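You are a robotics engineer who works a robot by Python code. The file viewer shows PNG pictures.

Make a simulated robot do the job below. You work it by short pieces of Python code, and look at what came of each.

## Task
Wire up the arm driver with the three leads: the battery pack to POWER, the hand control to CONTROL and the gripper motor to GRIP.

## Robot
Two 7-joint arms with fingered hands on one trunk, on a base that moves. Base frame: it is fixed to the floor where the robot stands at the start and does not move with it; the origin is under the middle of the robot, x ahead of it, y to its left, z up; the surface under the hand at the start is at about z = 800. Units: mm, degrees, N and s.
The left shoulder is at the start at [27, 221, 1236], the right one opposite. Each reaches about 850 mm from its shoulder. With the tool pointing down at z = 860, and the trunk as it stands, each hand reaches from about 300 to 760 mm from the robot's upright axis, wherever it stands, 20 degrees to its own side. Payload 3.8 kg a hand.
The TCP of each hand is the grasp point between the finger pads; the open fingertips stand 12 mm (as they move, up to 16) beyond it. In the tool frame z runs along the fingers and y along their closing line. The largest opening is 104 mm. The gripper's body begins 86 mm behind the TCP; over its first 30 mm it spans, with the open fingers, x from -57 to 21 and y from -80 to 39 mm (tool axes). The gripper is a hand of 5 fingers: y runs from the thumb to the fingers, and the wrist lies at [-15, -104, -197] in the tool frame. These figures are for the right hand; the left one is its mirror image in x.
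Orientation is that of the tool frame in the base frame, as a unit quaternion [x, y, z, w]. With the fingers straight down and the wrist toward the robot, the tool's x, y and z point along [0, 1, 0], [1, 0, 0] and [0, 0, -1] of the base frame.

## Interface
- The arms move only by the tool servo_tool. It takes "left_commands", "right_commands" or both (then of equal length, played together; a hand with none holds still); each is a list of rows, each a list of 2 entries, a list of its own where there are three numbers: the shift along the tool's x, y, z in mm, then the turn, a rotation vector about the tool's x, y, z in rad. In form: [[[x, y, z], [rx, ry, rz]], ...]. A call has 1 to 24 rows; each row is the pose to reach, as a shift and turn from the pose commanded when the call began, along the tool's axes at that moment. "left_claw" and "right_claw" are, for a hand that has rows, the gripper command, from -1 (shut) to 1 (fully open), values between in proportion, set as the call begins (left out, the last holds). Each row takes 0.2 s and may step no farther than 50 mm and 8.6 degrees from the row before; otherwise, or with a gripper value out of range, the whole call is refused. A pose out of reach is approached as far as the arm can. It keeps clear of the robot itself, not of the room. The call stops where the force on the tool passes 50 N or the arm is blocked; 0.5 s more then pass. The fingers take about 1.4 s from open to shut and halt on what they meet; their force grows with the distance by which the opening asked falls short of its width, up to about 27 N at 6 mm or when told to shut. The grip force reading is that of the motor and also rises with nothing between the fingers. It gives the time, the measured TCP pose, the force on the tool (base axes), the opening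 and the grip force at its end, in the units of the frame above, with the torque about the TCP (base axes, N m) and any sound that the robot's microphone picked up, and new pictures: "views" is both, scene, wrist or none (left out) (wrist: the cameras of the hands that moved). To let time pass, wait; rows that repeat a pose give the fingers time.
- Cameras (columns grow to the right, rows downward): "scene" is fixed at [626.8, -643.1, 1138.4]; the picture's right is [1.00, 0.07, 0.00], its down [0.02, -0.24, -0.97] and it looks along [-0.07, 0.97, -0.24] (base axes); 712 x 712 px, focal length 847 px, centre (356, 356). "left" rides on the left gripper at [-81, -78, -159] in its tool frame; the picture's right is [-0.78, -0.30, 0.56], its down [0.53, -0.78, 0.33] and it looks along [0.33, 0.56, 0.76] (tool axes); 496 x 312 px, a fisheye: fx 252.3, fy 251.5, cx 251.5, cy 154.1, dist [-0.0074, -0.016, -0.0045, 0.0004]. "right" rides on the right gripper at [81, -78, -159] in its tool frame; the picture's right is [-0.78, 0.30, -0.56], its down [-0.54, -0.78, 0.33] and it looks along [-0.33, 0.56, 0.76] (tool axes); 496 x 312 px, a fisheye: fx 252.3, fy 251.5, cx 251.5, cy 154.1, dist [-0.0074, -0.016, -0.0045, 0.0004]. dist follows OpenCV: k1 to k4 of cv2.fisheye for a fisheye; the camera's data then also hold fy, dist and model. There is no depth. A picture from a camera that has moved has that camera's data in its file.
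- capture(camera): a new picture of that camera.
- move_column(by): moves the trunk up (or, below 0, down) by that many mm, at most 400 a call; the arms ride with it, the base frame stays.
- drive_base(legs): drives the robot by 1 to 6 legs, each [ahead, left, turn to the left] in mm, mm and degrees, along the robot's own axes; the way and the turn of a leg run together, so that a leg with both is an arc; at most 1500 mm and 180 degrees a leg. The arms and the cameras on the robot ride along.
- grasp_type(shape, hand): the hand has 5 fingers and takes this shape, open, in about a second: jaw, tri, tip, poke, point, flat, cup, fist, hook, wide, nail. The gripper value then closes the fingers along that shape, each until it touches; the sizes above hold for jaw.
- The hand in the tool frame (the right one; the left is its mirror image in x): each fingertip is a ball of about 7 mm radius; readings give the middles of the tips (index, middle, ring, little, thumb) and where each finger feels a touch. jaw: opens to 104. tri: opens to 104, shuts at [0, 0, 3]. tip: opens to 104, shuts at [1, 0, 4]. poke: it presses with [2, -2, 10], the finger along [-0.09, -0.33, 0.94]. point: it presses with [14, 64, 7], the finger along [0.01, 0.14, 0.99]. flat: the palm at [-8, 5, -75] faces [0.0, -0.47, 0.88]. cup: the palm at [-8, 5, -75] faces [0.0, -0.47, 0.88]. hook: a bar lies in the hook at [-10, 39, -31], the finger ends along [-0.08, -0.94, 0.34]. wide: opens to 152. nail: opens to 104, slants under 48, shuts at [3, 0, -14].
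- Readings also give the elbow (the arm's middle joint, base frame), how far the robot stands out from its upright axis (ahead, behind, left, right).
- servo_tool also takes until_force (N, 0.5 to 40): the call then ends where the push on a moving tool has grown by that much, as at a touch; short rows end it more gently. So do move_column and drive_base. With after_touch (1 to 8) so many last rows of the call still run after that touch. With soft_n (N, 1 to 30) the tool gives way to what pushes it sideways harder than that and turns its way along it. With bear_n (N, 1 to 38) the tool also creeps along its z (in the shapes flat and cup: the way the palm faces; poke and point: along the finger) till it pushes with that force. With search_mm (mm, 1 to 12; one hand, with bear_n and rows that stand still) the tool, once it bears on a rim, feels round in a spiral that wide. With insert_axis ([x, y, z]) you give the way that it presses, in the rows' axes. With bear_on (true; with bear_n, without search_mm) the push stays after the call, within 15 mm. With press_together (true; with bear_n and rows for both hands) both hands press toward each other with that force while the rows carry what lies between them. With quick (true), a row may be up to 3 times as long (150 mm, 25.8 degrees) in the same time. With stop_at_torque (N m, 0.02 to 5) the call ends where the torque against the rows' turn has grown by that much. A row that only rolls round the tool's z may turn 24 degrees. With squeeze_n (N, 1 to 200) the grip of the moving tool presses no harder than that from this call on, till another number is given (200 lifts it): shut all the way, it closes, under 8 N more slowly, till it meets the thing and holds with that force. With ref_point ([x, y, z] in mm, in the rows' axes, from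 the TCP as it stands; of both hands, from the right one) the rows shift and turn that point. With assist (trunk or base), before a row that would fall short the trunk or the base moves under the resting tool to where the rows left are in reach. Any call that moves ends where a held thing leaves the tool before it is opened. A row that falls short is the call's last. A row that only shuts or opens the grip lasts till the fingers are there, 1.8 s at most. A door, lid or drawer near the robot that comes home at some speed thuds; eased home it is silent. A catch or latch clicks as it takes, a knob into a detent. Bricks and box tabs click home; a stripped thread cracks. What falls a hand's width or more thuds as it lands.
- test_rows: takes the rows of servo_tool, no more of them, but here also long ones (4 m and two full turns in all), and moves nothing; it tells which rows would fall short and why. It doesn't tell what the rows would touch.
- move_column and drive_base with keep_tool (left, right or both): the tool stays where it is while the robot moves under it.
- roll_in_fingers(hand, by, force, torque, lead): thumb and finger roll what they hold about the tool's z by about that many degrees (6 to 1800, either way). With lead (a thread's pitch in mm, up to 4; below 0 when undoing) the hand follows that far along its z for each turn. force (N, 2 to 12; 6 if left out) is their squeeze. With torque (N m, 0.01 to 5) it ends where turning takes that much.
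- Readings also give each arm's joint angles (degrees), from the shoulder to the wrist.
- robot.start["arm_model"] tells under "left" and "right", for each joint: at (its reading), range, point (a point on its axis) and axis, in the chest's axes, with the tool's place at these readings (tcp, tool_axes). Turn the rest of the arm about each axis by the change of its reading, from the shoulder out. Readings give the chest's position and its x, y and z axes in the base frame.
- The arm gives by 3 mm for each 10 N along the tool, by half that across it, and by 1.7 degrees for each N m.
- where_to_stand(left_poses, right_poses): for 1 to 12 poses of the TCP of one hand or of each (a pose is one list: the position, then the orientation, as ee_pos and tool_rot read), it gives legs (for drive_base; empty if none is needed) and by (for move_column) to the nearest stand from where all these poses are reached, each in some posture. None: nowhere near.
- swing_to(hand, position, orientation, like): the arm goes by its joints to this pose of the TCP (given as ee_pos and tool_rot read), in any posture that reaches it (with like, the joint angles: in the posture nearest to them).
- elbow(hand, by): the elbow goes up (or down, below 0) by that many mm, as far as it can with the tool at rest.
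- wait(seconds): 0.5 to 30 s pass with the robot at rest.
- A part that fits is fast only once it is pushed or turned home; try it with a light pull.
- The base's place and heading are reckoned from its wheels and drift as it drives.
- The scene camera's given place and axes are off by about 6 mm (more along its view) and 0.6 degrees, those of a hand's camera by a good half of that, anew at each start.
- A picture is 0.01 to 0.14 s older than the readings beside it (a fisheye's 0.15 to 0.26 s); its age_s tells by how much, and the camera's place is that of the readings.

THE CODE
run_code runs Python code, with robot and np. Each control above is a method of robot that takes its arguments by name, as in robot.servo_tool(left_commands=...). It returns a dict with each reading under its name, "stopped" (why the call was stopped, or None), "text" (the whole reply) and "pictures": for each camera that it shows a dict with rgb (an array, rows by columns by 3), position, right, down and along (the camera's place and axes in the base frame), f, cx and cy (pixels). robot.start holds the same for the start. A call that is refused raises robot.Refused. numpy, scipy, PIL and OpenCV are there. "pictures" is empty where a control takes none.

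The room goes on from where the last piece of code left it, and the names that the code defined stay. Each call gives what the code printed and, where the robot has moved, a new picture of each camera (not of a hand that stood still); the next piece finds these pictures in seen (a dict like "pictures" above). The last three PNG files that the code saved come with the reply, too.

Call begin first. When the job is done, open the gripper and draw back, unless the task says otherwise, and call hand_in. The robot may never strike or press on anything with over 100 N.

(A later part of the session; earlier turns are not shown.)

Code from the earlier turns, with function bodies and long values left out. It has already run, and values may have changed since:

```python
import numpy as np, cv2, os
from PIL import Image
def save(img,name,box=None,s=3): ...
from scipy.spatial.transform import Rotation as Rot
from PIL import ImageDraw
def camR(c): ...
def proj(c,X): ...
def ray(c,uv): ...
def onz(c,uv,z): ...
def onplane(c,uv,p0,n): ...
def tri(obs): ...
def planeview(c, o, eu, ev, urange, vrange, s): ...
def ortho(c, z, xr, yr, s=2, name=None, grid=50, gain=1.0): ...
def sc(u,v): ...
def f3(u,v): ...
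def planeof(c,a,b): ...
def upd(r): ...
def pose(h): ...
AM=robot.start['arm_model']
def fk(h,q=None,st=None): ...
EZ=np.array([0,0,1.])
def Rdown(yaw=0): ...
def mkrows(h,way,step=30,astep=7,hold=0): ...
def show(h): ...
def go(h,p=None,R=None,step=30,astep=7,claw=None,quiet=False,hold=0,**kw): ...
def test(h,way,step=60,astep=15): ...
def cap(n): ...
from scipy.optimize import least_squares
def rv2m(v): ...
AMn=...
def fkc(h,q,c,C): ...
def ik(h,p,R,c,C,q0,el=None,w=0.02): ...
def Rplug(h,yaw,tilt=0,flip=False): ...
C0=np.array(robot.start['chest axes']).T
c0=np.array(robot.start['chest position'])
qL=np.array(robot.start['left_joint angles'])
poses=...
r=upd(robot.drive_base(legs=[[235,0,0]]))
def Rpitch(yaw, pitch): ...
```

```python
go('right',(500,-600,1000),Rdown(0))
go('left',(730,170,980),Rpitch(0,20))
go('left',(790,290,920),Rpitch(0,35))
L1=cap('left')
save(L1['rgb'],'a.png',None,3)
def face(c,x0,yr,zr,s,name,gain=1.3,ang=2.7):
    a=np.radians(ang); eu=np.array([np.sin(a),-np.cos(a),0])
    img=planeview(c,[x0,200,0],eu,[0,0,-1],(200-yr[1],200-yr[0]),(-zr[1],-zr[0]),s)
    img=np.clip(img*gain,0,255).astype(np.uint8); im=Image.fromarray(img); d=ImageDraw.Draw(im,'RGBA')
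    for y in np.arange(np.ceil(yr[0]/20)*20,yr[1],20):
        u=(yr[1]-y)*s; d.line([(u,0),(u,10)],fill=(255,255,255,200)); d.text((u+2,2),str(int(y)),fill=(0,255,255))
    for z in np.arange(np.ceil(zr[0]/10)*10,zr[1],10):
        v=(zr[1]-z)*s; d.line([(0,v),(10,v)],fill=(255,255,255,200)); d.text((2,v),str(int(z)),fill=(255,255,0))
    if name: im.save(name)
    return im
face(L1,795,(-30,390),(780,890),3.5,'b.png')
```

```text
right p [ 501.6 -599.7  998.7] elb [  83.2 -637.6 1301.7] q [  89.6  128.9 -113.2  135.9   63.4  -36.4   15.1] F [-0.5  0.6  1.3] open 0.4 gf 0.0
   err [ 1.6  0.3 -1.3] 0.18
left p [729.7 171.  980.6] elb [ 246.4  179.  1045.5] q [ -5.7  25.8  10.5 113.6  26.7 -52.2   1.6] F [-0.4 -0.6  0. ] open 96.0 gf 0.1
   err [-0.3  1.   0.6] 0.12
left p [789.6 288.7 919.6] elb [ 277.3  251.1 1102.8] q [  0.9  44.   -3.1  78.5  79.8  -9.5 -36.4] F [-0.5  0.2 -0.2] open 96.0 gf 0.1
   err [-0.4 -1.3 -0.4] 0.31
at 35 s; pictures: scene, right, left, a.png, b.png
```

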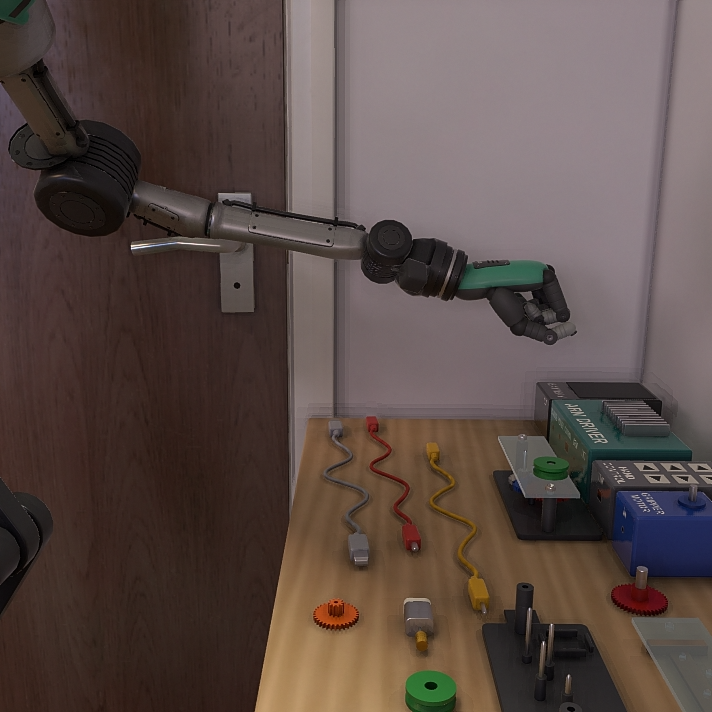

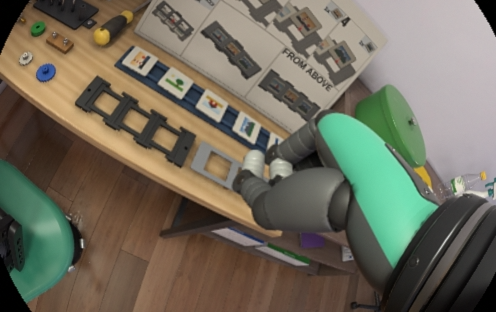

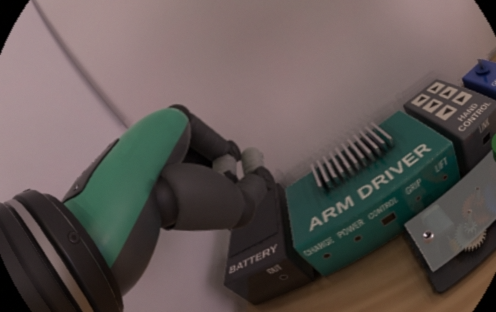

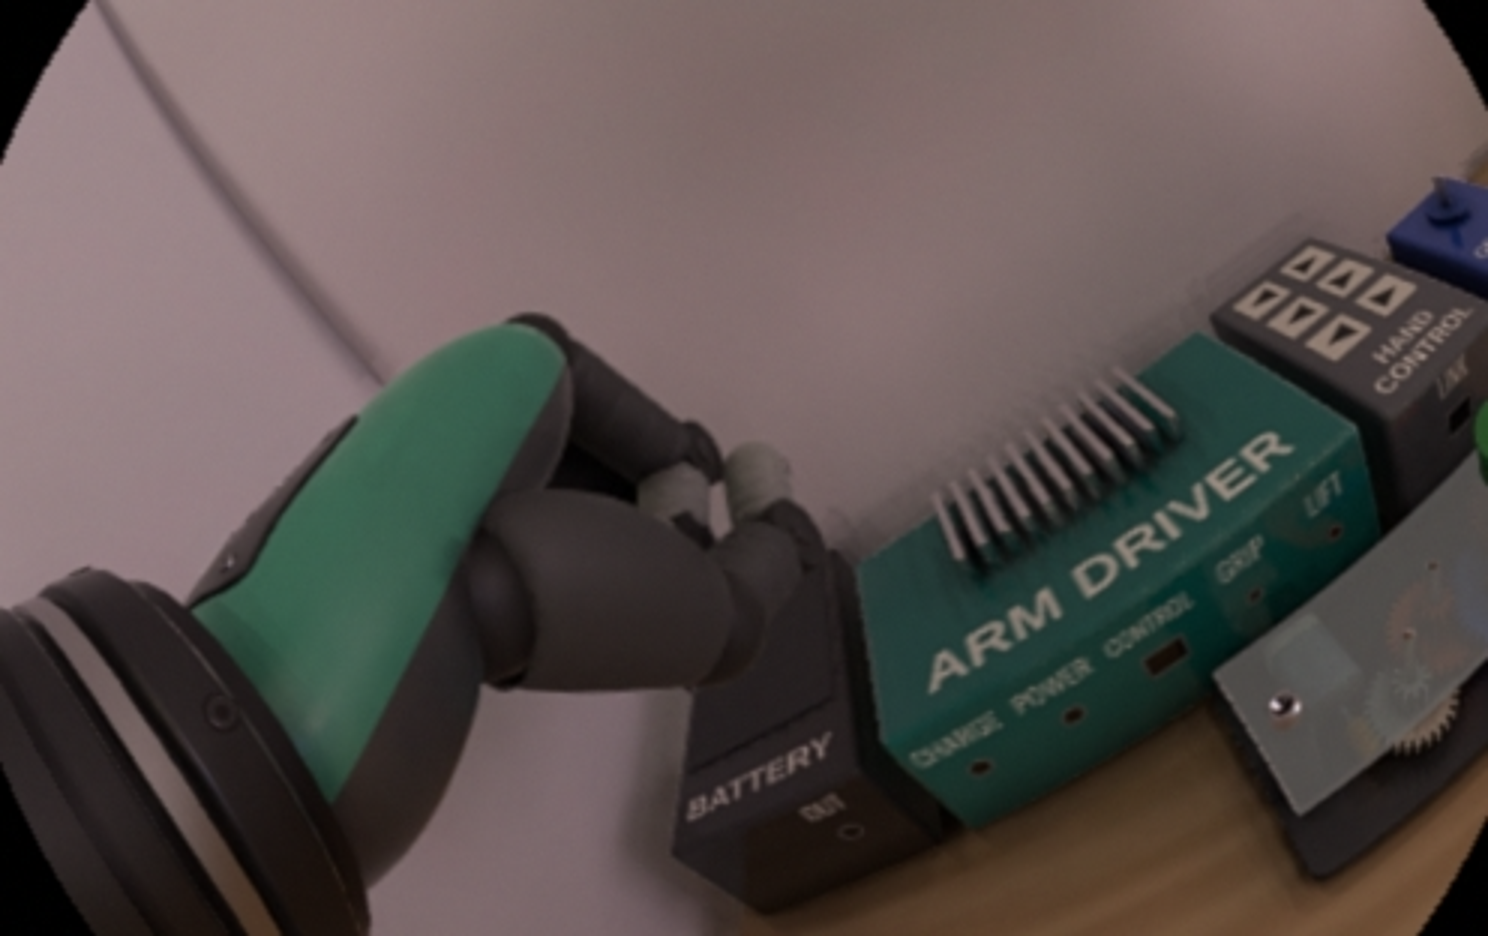

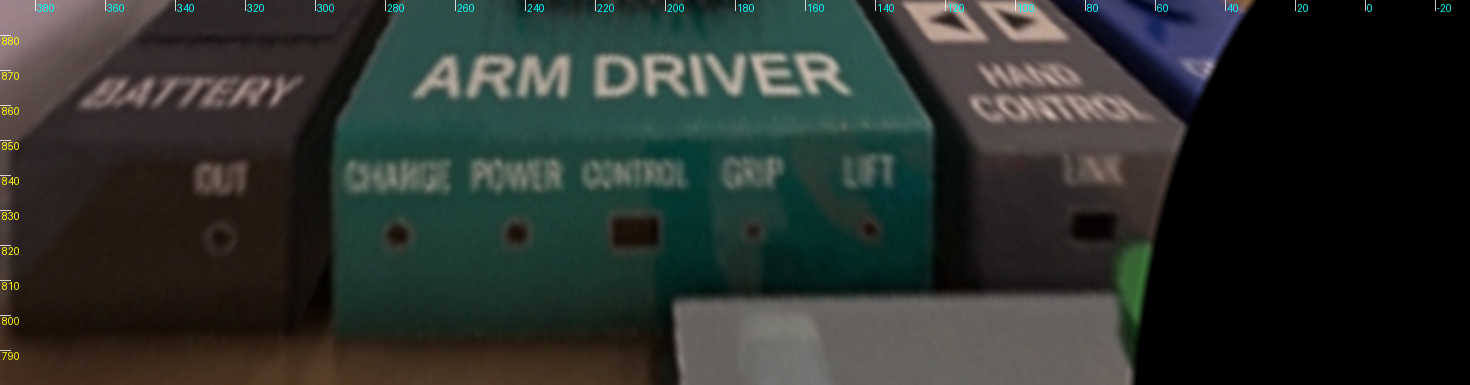

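```python
VIEWS=[]
def snap(h='left',tag=''):
    r=upd(robot.wait(seconds=0.5)); c=cap(h); c['pose']=pose(h); c['hand']=h; c['tag']=tag; VIEWS.append(c); return c
L1=snap()
go('left',(790,200,910),Rpitch(0,25)); L2=snap()
go('left',(790,100,910),Rpitch(0,25)); L3=snap()
go('left',(720,150,900),Rpitch(0,25)); L4=snap()
save(L2['rgb'],'a.png',None,3);save(L3['rgb'],'b.png',None,3);save(L4['rgb'],'c.png',None,3)
```

```text
left p [790.5 200.3 911.7] elb [ 286.5  175.5 1049.8] q [  2.9  25.2   5.4  89.8  33.2 -32.3  -9.3] F [ 0.  -0.3 -0.5] open 96.0 gf 0.0
   err [0.5 0.3 1.7] 0.23
left p [789.4  99.8 908.7] elb [ 281.5  109.8 1028.8] q [  2.   12.1   1.2  96.7  12.  -35.8   0.5] F [ 0.8 -0.3  1.1] open 96.0 gf 0.1
   err [-0.6 -0.2 -1.3] 0.23
left p [719.3 149.3 900.2] elb [ 212.9  151.  1038.3] q [-12.3  20.    6.5 106.4  21.2 -32.8  -0.7] F [-0.4  0.6  0.5] open 96.0 gf 0.0
   err [-0.7 -0.7  0.2] 0.47
at 40 s; pictures: scene, left, a.png, b.png, c.png
```

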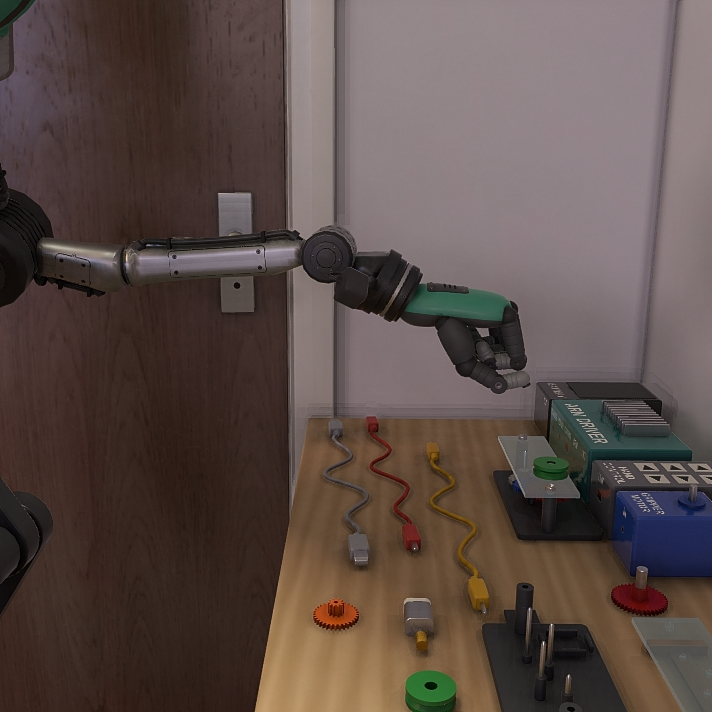

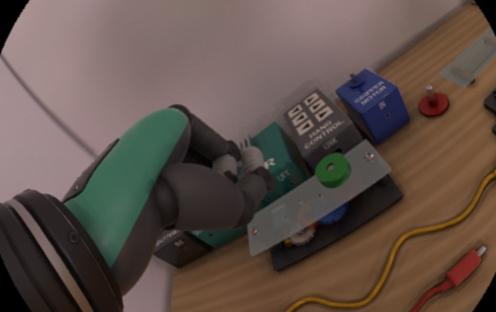

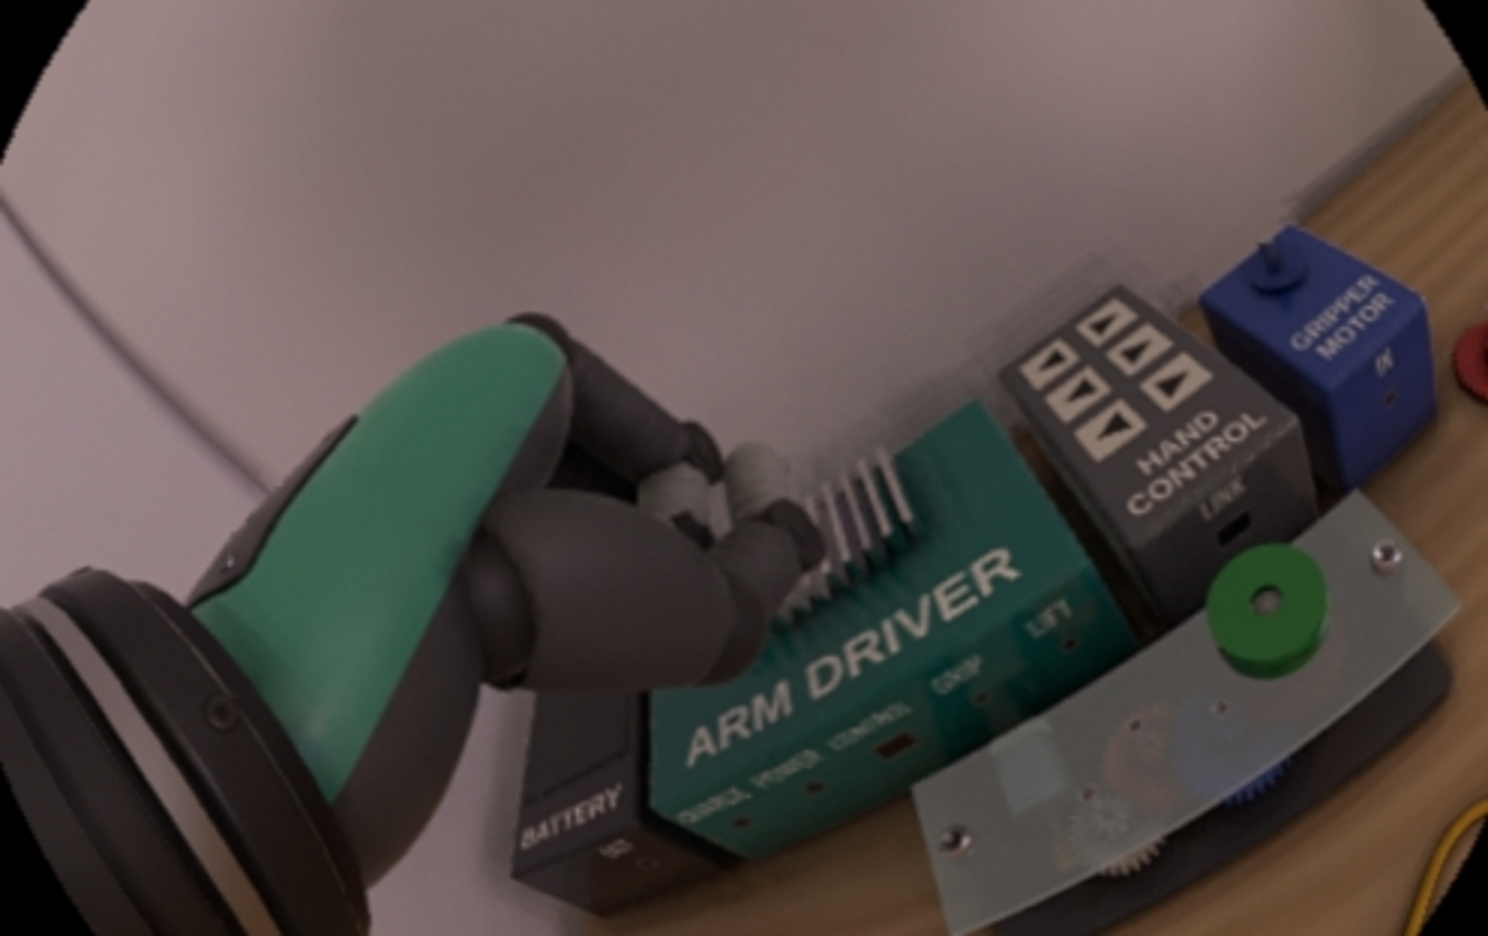

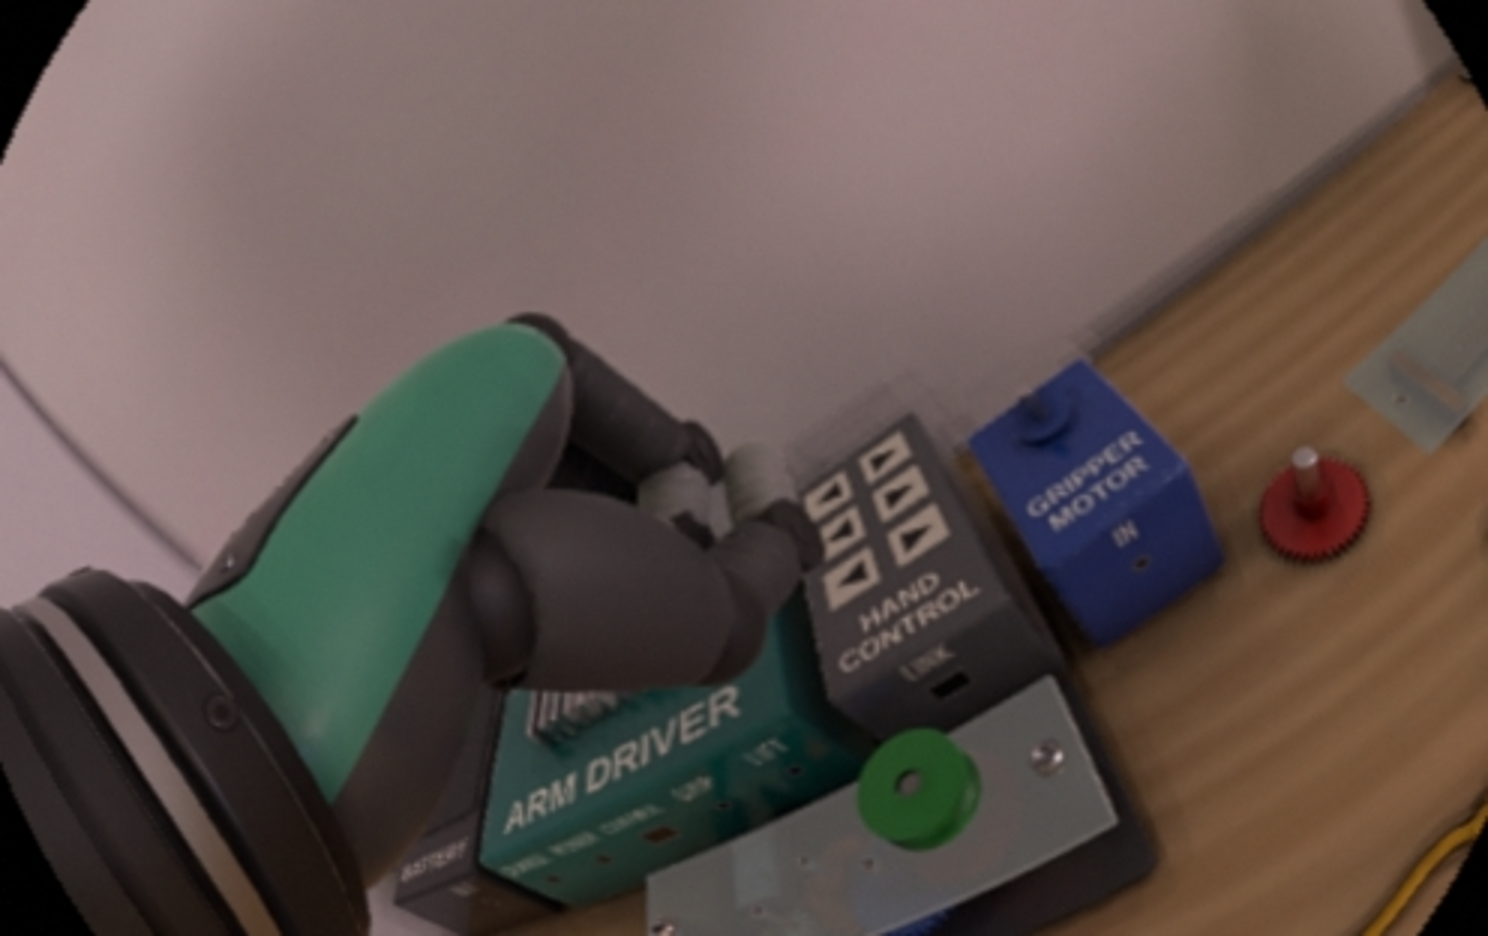

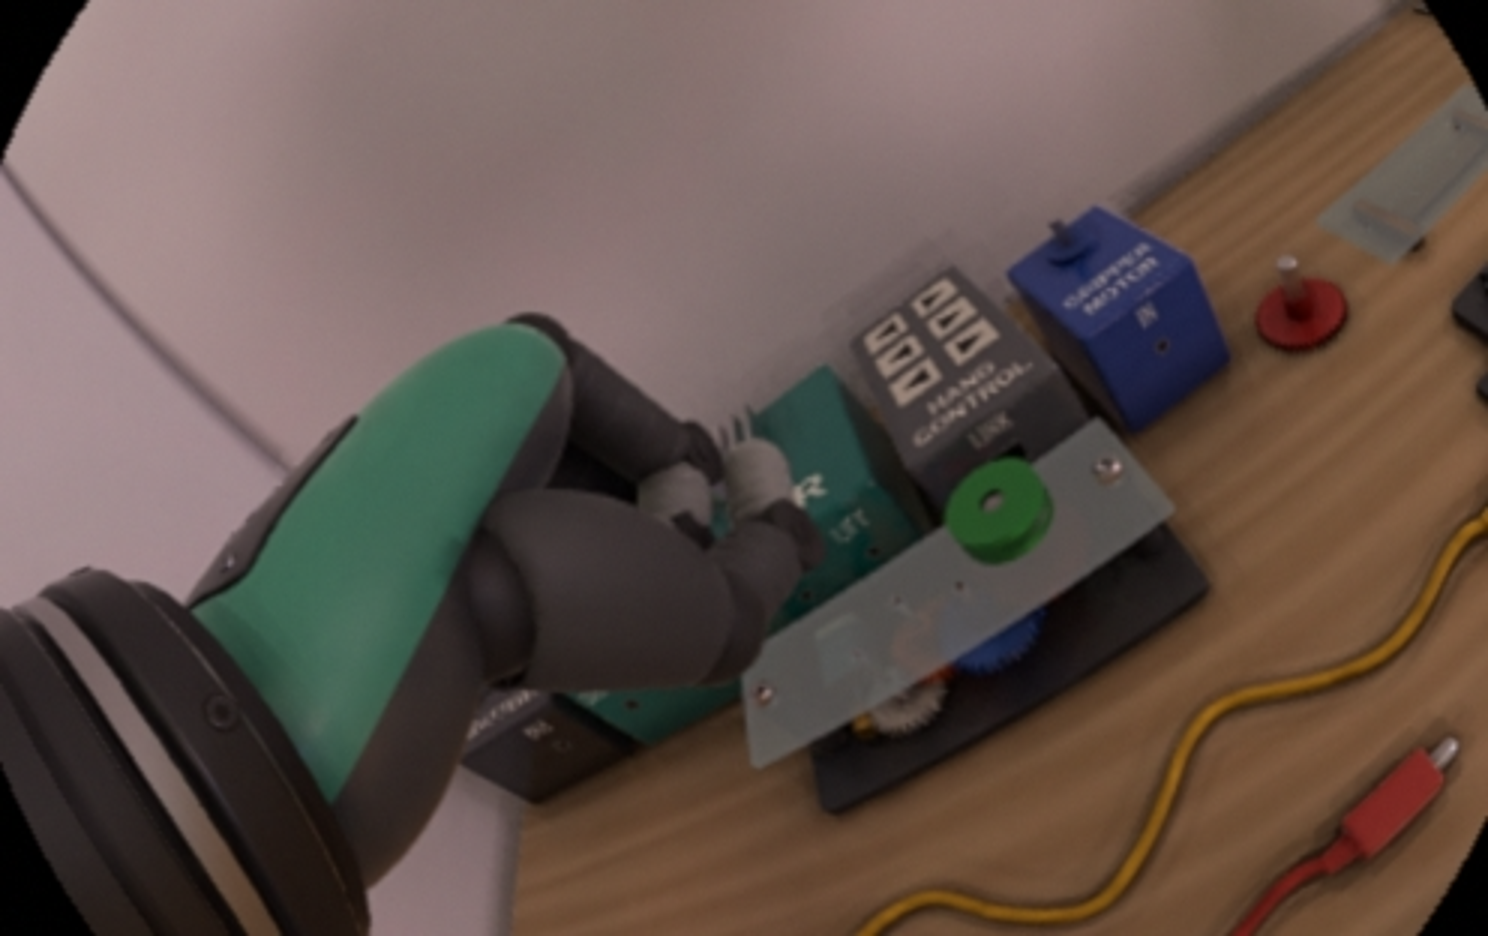

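```python
go('left',(720,120,920),Rpitch(-35,15)); L5=snap()
go('left',(740,150,920),Rpitch(0,0)); L6=snap()
go('left',(740,200,920),Rpitch(45,0)); L7=snap()
go('left',(700,180,920),Rplug('left',0,20)); L8=snap()
go('left',(700,60,920),Rplug('left',0,30)); L9=snap()
def tile(ims,name,s=2,cols=2):
    ims=[Image.fromarray(i) if not isinstance(i,Image.Image) else i for i in ims]
    ims=[i.resize((int(i.width*s),int(i.height*s)),Image.BICUBIC) for i in ims]
    w=max(i.width for i in ims); h=max(i.height for i in ims)
    T=Image.new('RGB',(w*cols,h*((len(ims)+cols-1)//cols)))
    for k,i in enumerate(ims): T.paste(i,((k%cols)*w,(k//cols)*h))
    T.save(name)
tile([L5['rgb'],L6['rgb'],L7['rgb'],L8['rgb']],'a.png',1.6)
```

```text
left p [722.  121.4 921.1] elb [ 281.7  266.4 1120.1] q [  2.7  50.1 -11.6  96.1  77.7 -40.7 -36.8] F [ 0.4 -0.2  0.6] open 96.0 gf 0.1
   err [2.  1.4 1.1] 0.23
left p [739.3 149.2 919.5] elb [ 314.5  242.1 1100. ] q [ 10.8  42.2 -14.2  98.9  32.  -61.4  19. ] F [-0.9  0.2 -0.1] open 96.0 gf 0.1
   err [-0.7 -0.8 -0.5] 0.2
left p [738.5 200.6 917.7] elb [ 334.8  191.8 1073.1] q [ 14.   30.7 -10.9  95.5   2.  -81.2  56.4] F [-0.3 -0.3  0.3] open 96.0 gf 0.1
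   err [-1.5  0.6 -2.3] 0.18
left p [700.8 178.9 920.7] elb [ 299.9  122.6 1032.6] q [  5.7  15.6  -6.4 104.2 -23.3 -93.6  99.8] F [-0.4  0.8 -0.4] open 96.0 gf 0.1
   err [ 0.8 -1.1  0.7] 0.39
left p [698.8  62.4 919.4] elb [ 291.6   98.3 1024.2] q [  4.9  12.2 -23.6 106.5 -32.6 -95.2 118.4] F [-0.8  0.1 -0.2] open 96.0 gf 0.1
   err [-1.2  2.4 -0.6] 0.29
at 51 s; pictures: scene, left, a.png
```

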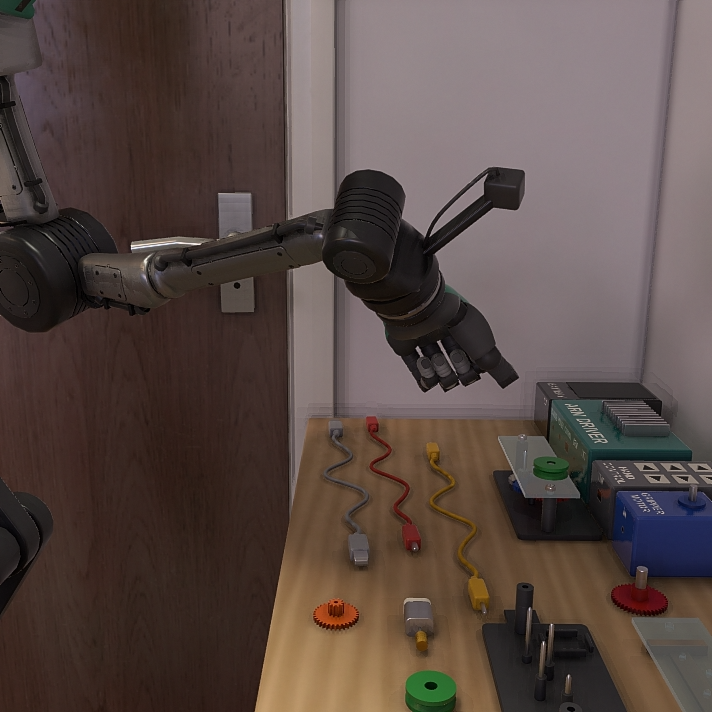

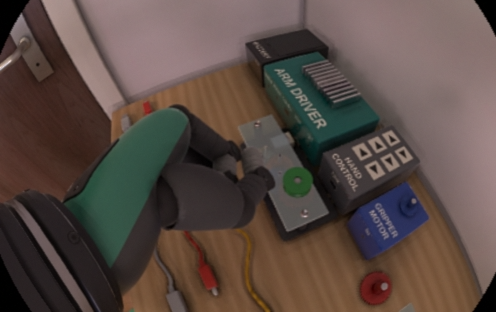

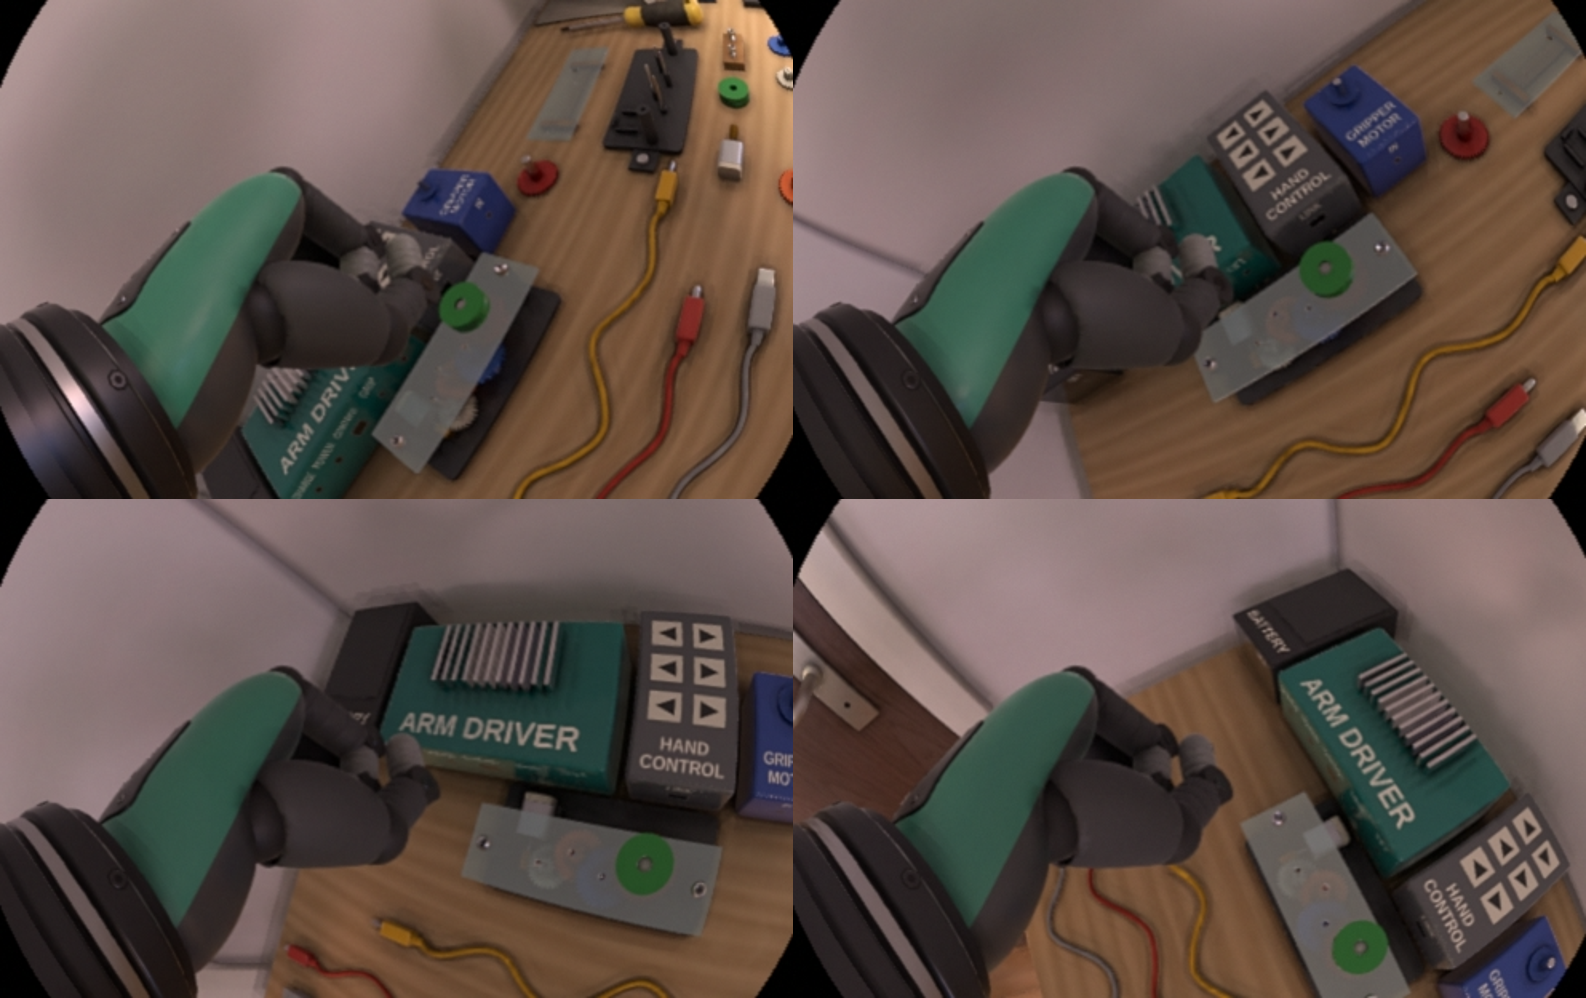

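```python
ims=[ortho(c,852,(680,940),(-60,400),1.7,gain=1.3) for c in (L1,L2,L6,L7,L8,L9)]
tile(ims,'a.png',1,2)
for c in VIEWS[:3]:
    p,R=c['pose']; print(R.inv().apply(c['position']-p), np.round(R.inv().apply(camR(c)),4).tolist())
```

```text
[ -81.6  -79.3 -158.2] [[-0.7765, -0.2974, 0.5556], [0.5352, -0.7764, 0.3325], [0.3325, 0.5556, 0.7621]]
[ -81.2  -78.8 -157.9] [[-0.7773, -0.2957, 0.5553], [0.533, -0.7784, 0.3318], [0.3342, 0.5539, 0.7626]]
[ -82.9  -79.1 -159. ] [[-0.7767, -0.2957, 0.5562], [0.5334, -0.7783, 0.3311], [0.3351, 0.5539, 0.7622]]
at 51 s; pictures: a.png
```

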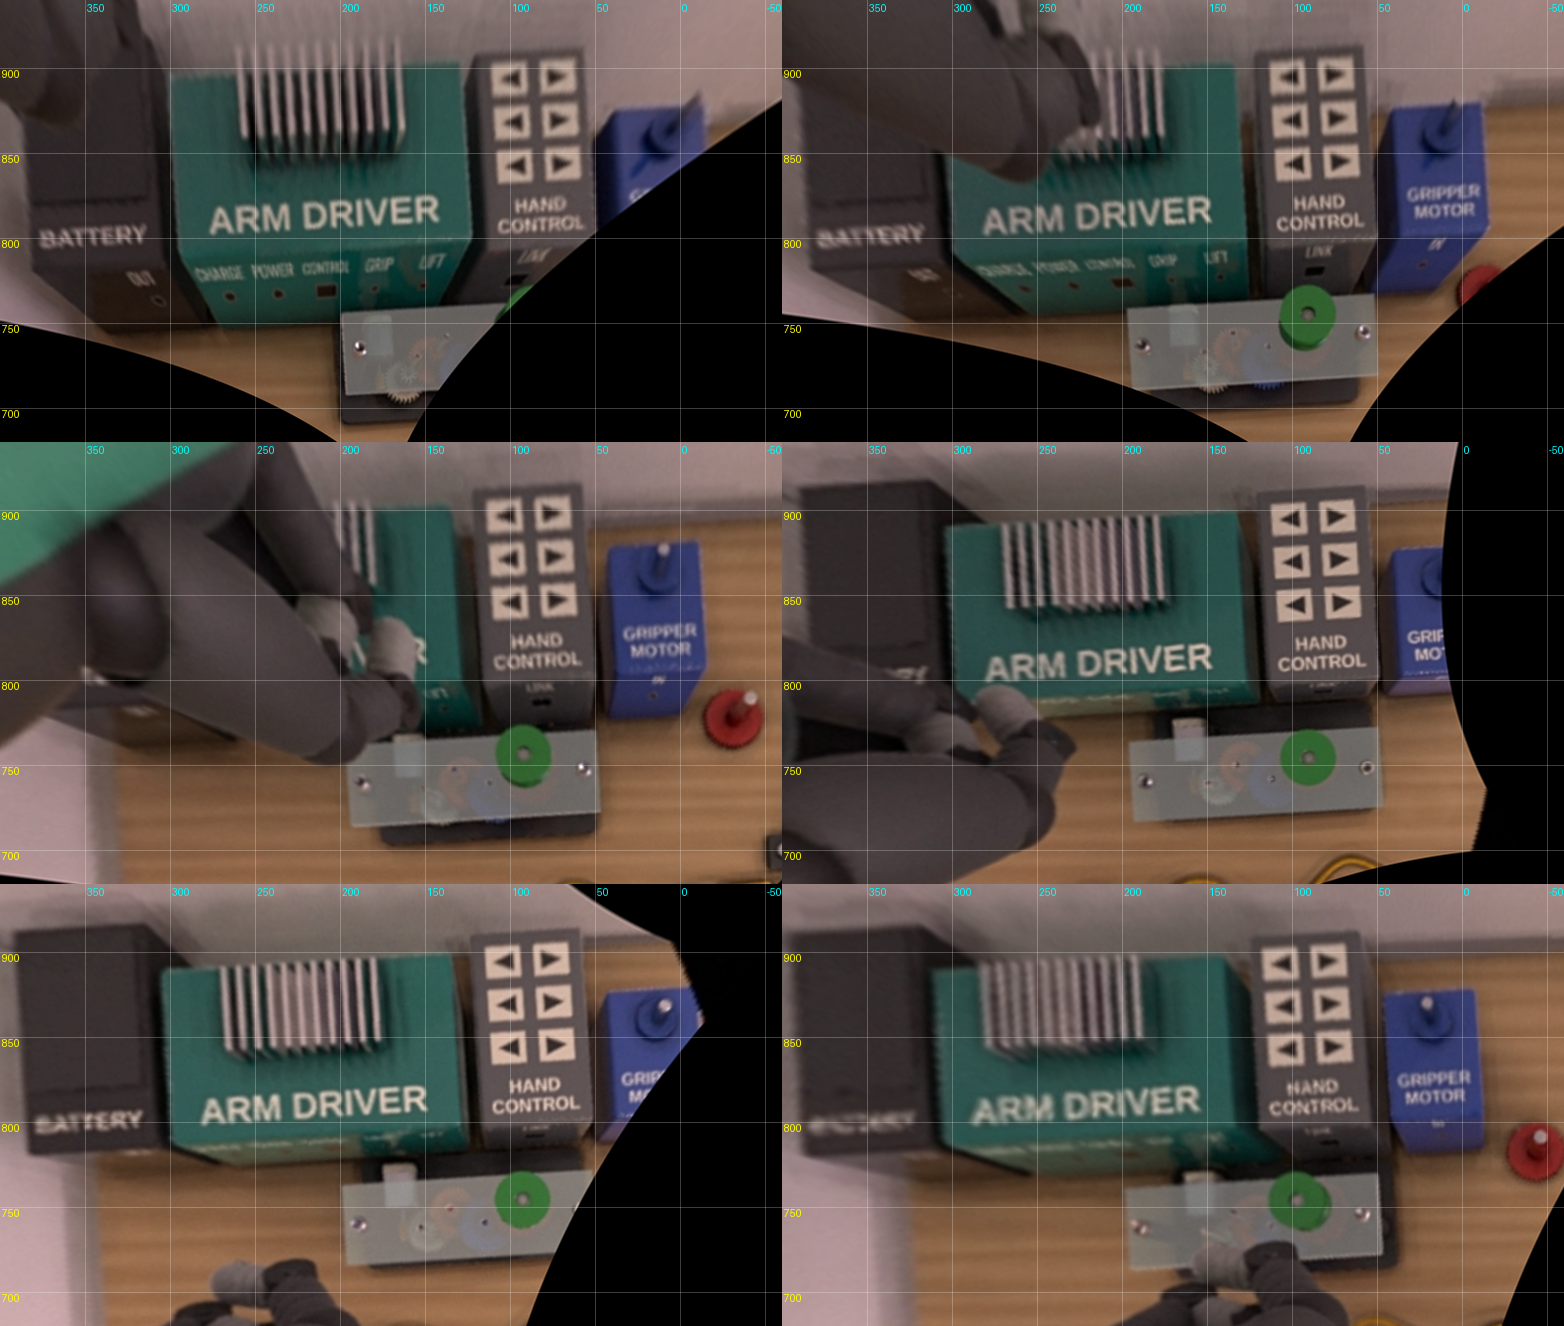

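```python
for i in range(3):
    r=robot.capture(camera='left'); c=r['pictures']['left']; print([k for k in r.keys()][:6], r.get('left_ee_pos'), r.get('left_tool_rot'), c['position'], c['along'].tolist())
for c in VIEWS:
    p,R=c['pose']; print(R.inv().apply(c['position']-p))
def gray(a): return cv2.cvtColor(a,cv2.COLOR_RGB2GRAY).astype(np.float32)
def match(cref,c,X,eu,ev,half=(9,9),srch=9,s=3):
    T=gray(planeview(cref,X,eu,ev,(-half[0],half[0]+1e-6),(-half[1],half[1]+1e-6),s))
    I=gray(planeview(c,X,eu,ev,(-half[0]-srch,half[0]+srch+1e-6),(-half[1]-srch,half[1]+srch+1e-6),s))
    T=cv2.GaussianBlur(T,(0,0),1.5); I=cv2.GaussianBlur(I,(0,0),1.5)
    M=cv2.matchTemplate(I,T,cv2.TM_CCOEFF_NORMED); _,mx,_,(u,v)=cv2.minMaxLoc(M)
    if not(0<u<M.shape[1]-1 and 0<v<M.shape[0]-1): return None,0
    du=0.5*(M[v,u-1]-M[v,u+1])/(M[v,u-1]-2*M[v,u]+M[v,u+1]); dv=0.5*(M[v-1,u]-M[v+1,u])/(M[v-1,u]-2*M[v,u]+M[v+1,u])
    Y=np.array(X,float)+np.array(eu)*((u+du)/s-srch)+np.array(ev)*((v+dv)/s-srch)
    uv=proj(c,Y)
    H,W=c['rgb'].shape[:2]
    if not(8<uv[0]<W-8 and 8<uv[1]<H-8): return None,0
    return uv,mx
HU,HV=(0,-1,0),(-1,0,0)
# landmarks: (ref view, point, eu, ev, half)
LM={}
for nm,(x,y) in dict(b1=(896,104),b2=(897,76),b3=(870,103),b4=(871,75),b5=(844,102),b6=(845,73),hand=(817,82)).items():
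    LM[nm]=dict(ref=6,X=np.array([x,y,851.]),eu=HU,ev=HV,half=(12,11))
for nm,(x,y) in dict(arm=(808,265),dri=(811,215),ver=(813,165)).items():
    LM[nm]=dict(ref=7,X=np.array([x,y,855.]),eu=HU,ev=HV,half=(16,11))
LM['batt']=dict(ref=7,X=np.array([799,340,851.]),eu=HU,ev=HV,half=(22,8))
LM['gm']=dict(ref=5,X=np.array([824,12,855.]),eu=HU,ev=HV,half=(18,11))
LM['pul']=dict(ref=6,X=np.array([754,91,861.]),eu=HU,ev=HV,half=(7,7))
a=np.radians(2.7); FU=(np.sin(a),-np.cos(a),0); FV=(0,0,-1)
def fpt(y,z,x0=790): return np.array([x0,200,z])+np.array(FU)*(200-y)
for nm,uv in dict(charge=(981,768),power=(1073,715),control=(1164,657),grip=(1255,595),lift=(1333,532)).items():
    X=onplane(L1,(uv[0]/3-1/3,uv[1]/3-1/3),fpt(200,800),[np.cos(a),np.sin(a),0])
    LM[nm]=dict(ref=0,X=X,eu=FU,ev=FV,half=(11,9))
X=onplane(L3,(950/3-1/3,684/3-1/3),fpt(200,800),[np.cos(a),np.sin(a),0]); LM['link']=dict(ref=2,X=X,eu=FU,ev=FV,half=(12,9))
X=onplane(L3,(1141/3-1/3,563/3-1/3),fpt(200,800),[np.cos(a),np.sin(a),0]); LM['in']=dict(ref=2,X=X,eu=FU,ev=FV,half=(8,8))
X=onplane(L1,(850/3-1/3,831/3-1/3),fpt(200,800),[np.cos(a),np.sin(a),0]); LM['out']=dict(ref=0,X=X,eu=FU,ev=FV,half=(8,8))
def corr(c,d):
    # d: shift in camera axes (mm), turn (rad)
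    c2=dict(c); Rm=camR(c); c2['position']=np.asarray(c['position'])+Rm.T@d[:3]
    R2=rv2m(d[3:6]).T@Rm; c2['right'],c2['down'],c2['along']=R2
    return c2
def gather(cams,thr=0.8,srch=8):
    obs=[]
    for nm,l in LM.items():
        cr=cams[l['ref']]; obs.append((nm,l['ref'],proj(cr,l['X']))); s=''
        for i,c in enumerate(cams):
            if i==l['ref']: s+='  ref'; continue
            n=np.cross(l['eu'],l['ev']); dv=l['X']-c['position']
            if abs(np.dot(n,dv))/np.linalg.norm(dv)<0.33: s+='   - '; continue
            uv,m=match(cr,c,l['X'],l['eu'],l['ev'],l['half'],srch)
            s+=' %.2f'%m
            if uv is not None and m>thr: obs.append((nm,i,uv))
        print(nm.ljust(8),s)
    return obs
OBS=gather(VIEWS)
```

```text
['stopped', 'text', 'taken', 'pictures'] None None [ 689.9  -15.4 1096.3] [0.0933, 0.5523, -0.8284]
['stopped', 'text', 'taken', 'pictures'] None None [ 689.9  -15.4 1096.3] [0.0933, 0.5523, -0.8284]
['stopped', 'text', 'taken', 'pictures'] None None [ 689.9  -15.4 1096.3] [0.0933, 0.5523, -0.8284]
[ -81.6  -79.3 -158.2]
[ -81.2  -78.8 -157.9]
[ -82.9  -79.1 -159. ]
[ -82.4  -77.7 -159.1]
[ -81.7  -78.7 -159. ]
[ -81.6  -80.  -157.3]
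[ -82.6  -79.3 -157.2]
[ -80.8  -77.8 -157.7]
[ -80.7  -78.8 -157.2]
b1        0.98 0.98 0.93 0.94 0.37 0.98  ref 1.00 0.99
b2        0.97 0.98 0.97 0.94 0.39 0.98  ref 1.00 0.99
b3        0.98 0.99 0.79 0.95 0.50 0.98  ref 1.00 0.99
b4        0.98 0.99 0.98 0.96 0.40 0.99  ref 1.00 0.99
b5        0.99 0.99 0.98 0.96 0.63 0.98  ref 1.00 0.99
b6        0.99 0.99 0.99 0.97 0.00 0.99  ref 1.00 0.99
hand      0.95 0.98 0.96 0.89 0.00 0.96  ref 0.99 0.95
arm       0.99 0.99 0.96 -0.11 0.97 0.00 0.99  ref 0.95
dri       0.99 0.99 0.96 0.22 0.97 -0.03 0.99  ref 0.96
ver       0.99 0.99 0.96 0.22 0.19 0.32 0.99  ref 0.97
batt      0.93 0.94 0.89 0.00 0.00 0.20 0.55  ref 0.86
gm        0.00 0.98 0.98 0.95 0.86  ref 0.00 0.00 0.99
pul       0.00 0.60 0.54 0.67 0.74 0.83  ref 0.89 0.75
charge     ref 0.89 0.80 0.89 0.00 0.00   -    -    - 
power      ref 0.91 0.86 0.36 0.90 0.30   -    -    - 
control    ref 0.94 0.94 0.00 0.93 0.43   -    -    - 
grip       ref 0.00 0.00 0.00 0.87 0.79   -    -    - 
lift       ref 0.76 0.85 0.00 0.00 0.74   -    -  0.85
link      0.89 0.99  ref 0.35 0.55 0.97   -    -  0.92
in        0.00 0.80  ref 0.86 0.82 0.84   -    -  0.64
out        ref 0.81 0.63 0.74 0.00 0.48   -    -    -
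at 51 s; pictures: none, as the robot has not moved
```

```python
def BA(views,obs,fix=None):
    names=sorted({o[0] for o in obs}); nv=len(views)
    x0=np.concatenate([np.zeros(6),np.zeros(6*nv),np.concatenate([LM[n]['X'] for n in names])])
    idx={n:i for i,n in enumerate(names)}
    def cams(x): return [corr(corr(v,x[:6]),x[6+6*i:12+6*i]) for i,v in enumerate(views)]
    def f(x):
        cs=cams(x); X=x[6+6*nv:].reshape(-1,3)
        e=[(proj(cs[i],X[idx[n]])-uv)/0.3 for n,i,uv in obs]
        e.append(x[:3]/3.); e.append(x[3:6]/0.006)
        d=x[6:6+6*nv].reshape(-1,6); e.append((d[:,:3]/0.5).ravel()); e.append((d[:,3:]/0.0015).ravel())
        e.append(((X-x0[6+6*nv:].reshape(-1,3))/30).ravel())
        return np.concatenate(e)
    s=least_squares(f,x0,loss='soft_l1',x_scale='jac')
    cov=np.linalg.inv(s.jac.T@s.jac); sd=np.sqrt(np.diag(cov))
    X=s.x[6+6*nv:].reshape(-1,3)
    res=s.fun[:2*len(obs)].reshape(-1,2)*0.3
    print('mount',s.x[:3],np.degrees(s.x[3:6]).round(2).tolist(),'sd',sd[:3],np.degrees(sd[3:6]).round(2).tolist(),'rms',np.sqrt((res**2).mean()).round(2))
    for o,r_ in zip(obs,res):
        if np.linalg.norm(r_)>0.9: print('  outlier',o[0],o[1],r_)
    for n in names:
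        LM[n]['X']=X[idx[n]]; print(n.ljust(8),X[idx[n]],sd[6+6*nv+3*idx[n]:9+6*nv+3*idx[n]],sum(o[0]==n for o in obs))
    return s.x[:6],cams(s.x)
DL,CAMS=BA(VIEWS,OBS)
OBS=gather(CAMS,0.75,3)
OBS=[(n,i,uv) for n,i,uv in OBS]
DL,CAMS=BA(VIEWS,OBS)
```

```text
mount [0.5 1.8 4.7] [-0.19, 0.21, -0.21] sd [0.8 0.7 1.1] [0.12, 0.12, 0.16] rms 0.23
  outlier grip 4 [0.8 0.5]
  outlier lift 2 [-1.  -3.1]
arm      [805.2 259.9 857.2] [0.8 0.7 1.2] 7
b1       [891.8 106.3 852. ] [0.9 0.5 1.3] 8
b2       [892.8  79.1 852.1] [0.9 0.6 1.3] 8
b3       [866.4 105.3 851.9] [0.8 0.5 1.2] 7
b4       [867.4  78.  852. ] [0.8 0.5 1.2] 8
b5       [841.  104.2 851.9] [0.7 0.5 1.2] 8
b6       [842.1  76.  851.9] [0.7 0.5 1.2] 8
batt     [796.3 332.4 853.2] [1.  1.2 1.3] 5
charge   [785.1 273.1 829.2] [1.  0.9 1.5] 3
control  [788.5 210.  830.9] [0.8 0.5 1.3] 4
dri      [808.1 211.5 857.3] [0.7 0.5 1.2] 7
gm       [821.8  14.5 853.8] [0.8 0.6 1.3] 6
grip     [812.1 173.2 806.9] [3.3 0.8 4.1] 2
hand     [814.8  84.6 851.6] [0.6 0.4 1.2] 8
in       [801.6  13.7 829.8] [0.9 0.6 1.4] 4
lift     [792.8 146.4 830.2] [0.7 0.5 1.3] 3
link     [797.1  84.  830.3] [0.6 0.4 1.2] 5
out      [781.9 320.1 829.8] [1.4 1.5 1.9] 2
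power    [787.  241.3 829.9] [0.8 0.6 1.3] 4
pul      [753.6  93.8 855.9] [0.6 0.5 1.9] 3
ver      [810.2 163.1 857.4] [0.6 0.4 1.2] 6
b1        0.98 0.98 0.94 0.95 0.00 0.98  ref 0.99 0.99
b2        0.98 0.98 0.98 0.94 0.00 0.99  ref 1.00 0.99
b3        0.98 0.99 0.78 0.96 0.00 0.98  ref 1.00 0.99
b4        0.99 0.99 0.98 0.97 0.39 0.99  ref 1.00 0.99
b5        0.99 0.99 0.99 0.97 0.62 0.99  ref 1.00 0.99
b6        0.99 0.99 0.99 0.97 0.38 0.99  ref 1.00 0.99
hand      0.95 0.98 0.97 0.90 0.17 0.97  ref 0.99 0.95
arm       0.99 0.99 0.96 0.00 0.98 0.00 0.99  ref 0.95
dri       0.99 0.99 0.96 0.00 0.97 0.00 0.99  ref 0.96
ver       0.99 0.99 0.96 0.21 0.00 0.33 0.99  ref 0.97
batt      0.93 0.95 0.89 0.59 0.00 0.20 0.56  ref 0.87
gm        0.00 0.99 0.99 0.96 0.87  ref 0.00 0.00 0.99
pul       0.00 0.61 0.54 0.68 0.74 0.84  ref 0.89 0.75
charge     ref 0.89 0.79 0.88 0.00 0.00   -    -    - 
power      ref 0.90 0.86 0.24 0.90 0.00   -    -    - 
control    ref 0.93 0.94 0.00 0.93 0.00   -    -    - 
grip       ref 0.86 0.00 0.00 0.00 0.00   -    -  0.00
lift       ref 0.00 0.00 0.00 0.00 0.71   -    -  0.86
link      0.89 0.99  ref 0.00 0.55 0.97   -    -  0.92
in        0.00 0.80  ref 0.87 0.82 0.84   -    -  0.63
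out        ref 0.81 0.63 0.74 0.00 0.50   -    -    - 
mount [0.5 1.8 4.7] [-0.21, 0.21, -0.2] sd [0.8 0.7 1.1] [0.12, 0.12, 0.16] rms 0.09
arm      [805.3 260.  857.2] [0.8 0.7 1.2] 7
b1       [891.9 106.2 852. ] [0.9 0.5 1.3] 8
b2       [892.9  79.1 852.1] [0.9 0.6 1.3] 8
b3       [866.5 105.2 851.8] [0.8 0.5 1.2] 8
b4       [867.5  78.  852. ] [0.8 0.5 1.2] 8
b5       [841.  104.2 851.8] [0.7 0.5 1.2] 8
b6       [842.   76.  851.9] [0.7 0.5 1.2] 8
batt     [796.3 332.5 853.2] [1.  1.2 1.3] 5
charge   [784.7 272.9 829.6] [0.9 0.8 1.4] 4
control  [788.5 210.1 831. ] [0.8 0.5 1.3] 4
dri      [808.2 211.6 857.3] [0.7 0.5 1.2] 7
gm       [821.7  14.5 853.8] [0.8 0.6 1.3] 6
grip     [808.8 173.7 810.1] [1.3 0.5 1.8] 2
hand     [814.8  84.6 851.5] [0.6 0.4 1.2] 8
in       [801.7  13.7 829.6] [0.9 0.6 1.4] 5
lift     [792.8 146.5 830.2] [0.7 0.5 1.3] 2
link     [797.1  84.  830.2] [0.6 0.4 1.2] 5
out      [781.9 320.1 829.6] [1.4 1.4 1.8] 2
power    [787.  241.3 829.9] [0.8 0.6 1.3] 4
pul      [753.7  94.3 855.9] [0.6 0.5 1.8] 3
ver      [810.2 163.1 857.3] [0.6 0.4 1.2] 6
at 51 s; pictures: none, as the robot has not moved
```

```python
def snap(h='left',tag='',w=0.5):
    r=upd(robot.wait(seconds=w)); c=cap(h); c['pose']=pose(h); c['hand']=h; c['tag']=tag
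    if h=='left': c=corr(c,DL)
    elif 'DR' in globals(): c=corr(c,DR)
    ALL.append(c); return c
ALL=[]
go('left',(680,80,900),Rdown(0))
go('left',(650,80,850),Rdown(0)); A1=snap()
go('left',(610,20,850),Rpitch(20,-10)); A2=snap()
go('left',(620,240,870),Rplug('left',75,30,True)); A3=snap()
tile([ortho(c,808,(540,720),(-120,100),3.5,grid=20,gain=1.2) for c in (A1,A2)],'a.png',1,2)
ortho(A3,808,(490,720),(150,420),4,'b.png',grid=20,gain=1.2)
```

```text
left p [679.1  76.6 901. ] elb [ 297.3  269.9 1127. ] q [  8.7  51.5 -30.4 112.5  23.5 -60.2  42.6] F [ 0.2 -0.3  0.5] open 96.0 gf 0.1
   err [-0.9 -3.4  1. ] 0.34
left p [651.1  81.3 851.5] elb [ 278.6  271.2 1122.4] q [  2.   52.  -31.9 110.7  16.8 -53.2  47.3] F [0.7 0.6 0.6] open 96.0 gf 0.0
   err [1.1 1.3 1.5] 0.36
left p [608.3  19.1 849.5] elb [ 281.3  214.2 1075.3] q [  3.3  37.8 -34.  114.4   8.3 -79.6  62.7] F [ 0.4 -0.3  0.3] open 96.0 gf 0.1
   err [-1.7 -0.9 -0.5] 0.24
left p [620.2 241.2 869.2] elb [ 255.7  327.  1220.5] q [ -9.8  75.7 -30.2 113.7   1.4 -44.3  45.4] F [-0.4  0.1  0.2] open 96.0 gf 0.0
   err [ 0.2  1.2 -0.8] 0.58
at 60 s; pictures: scene, left, a.png, b.png
```

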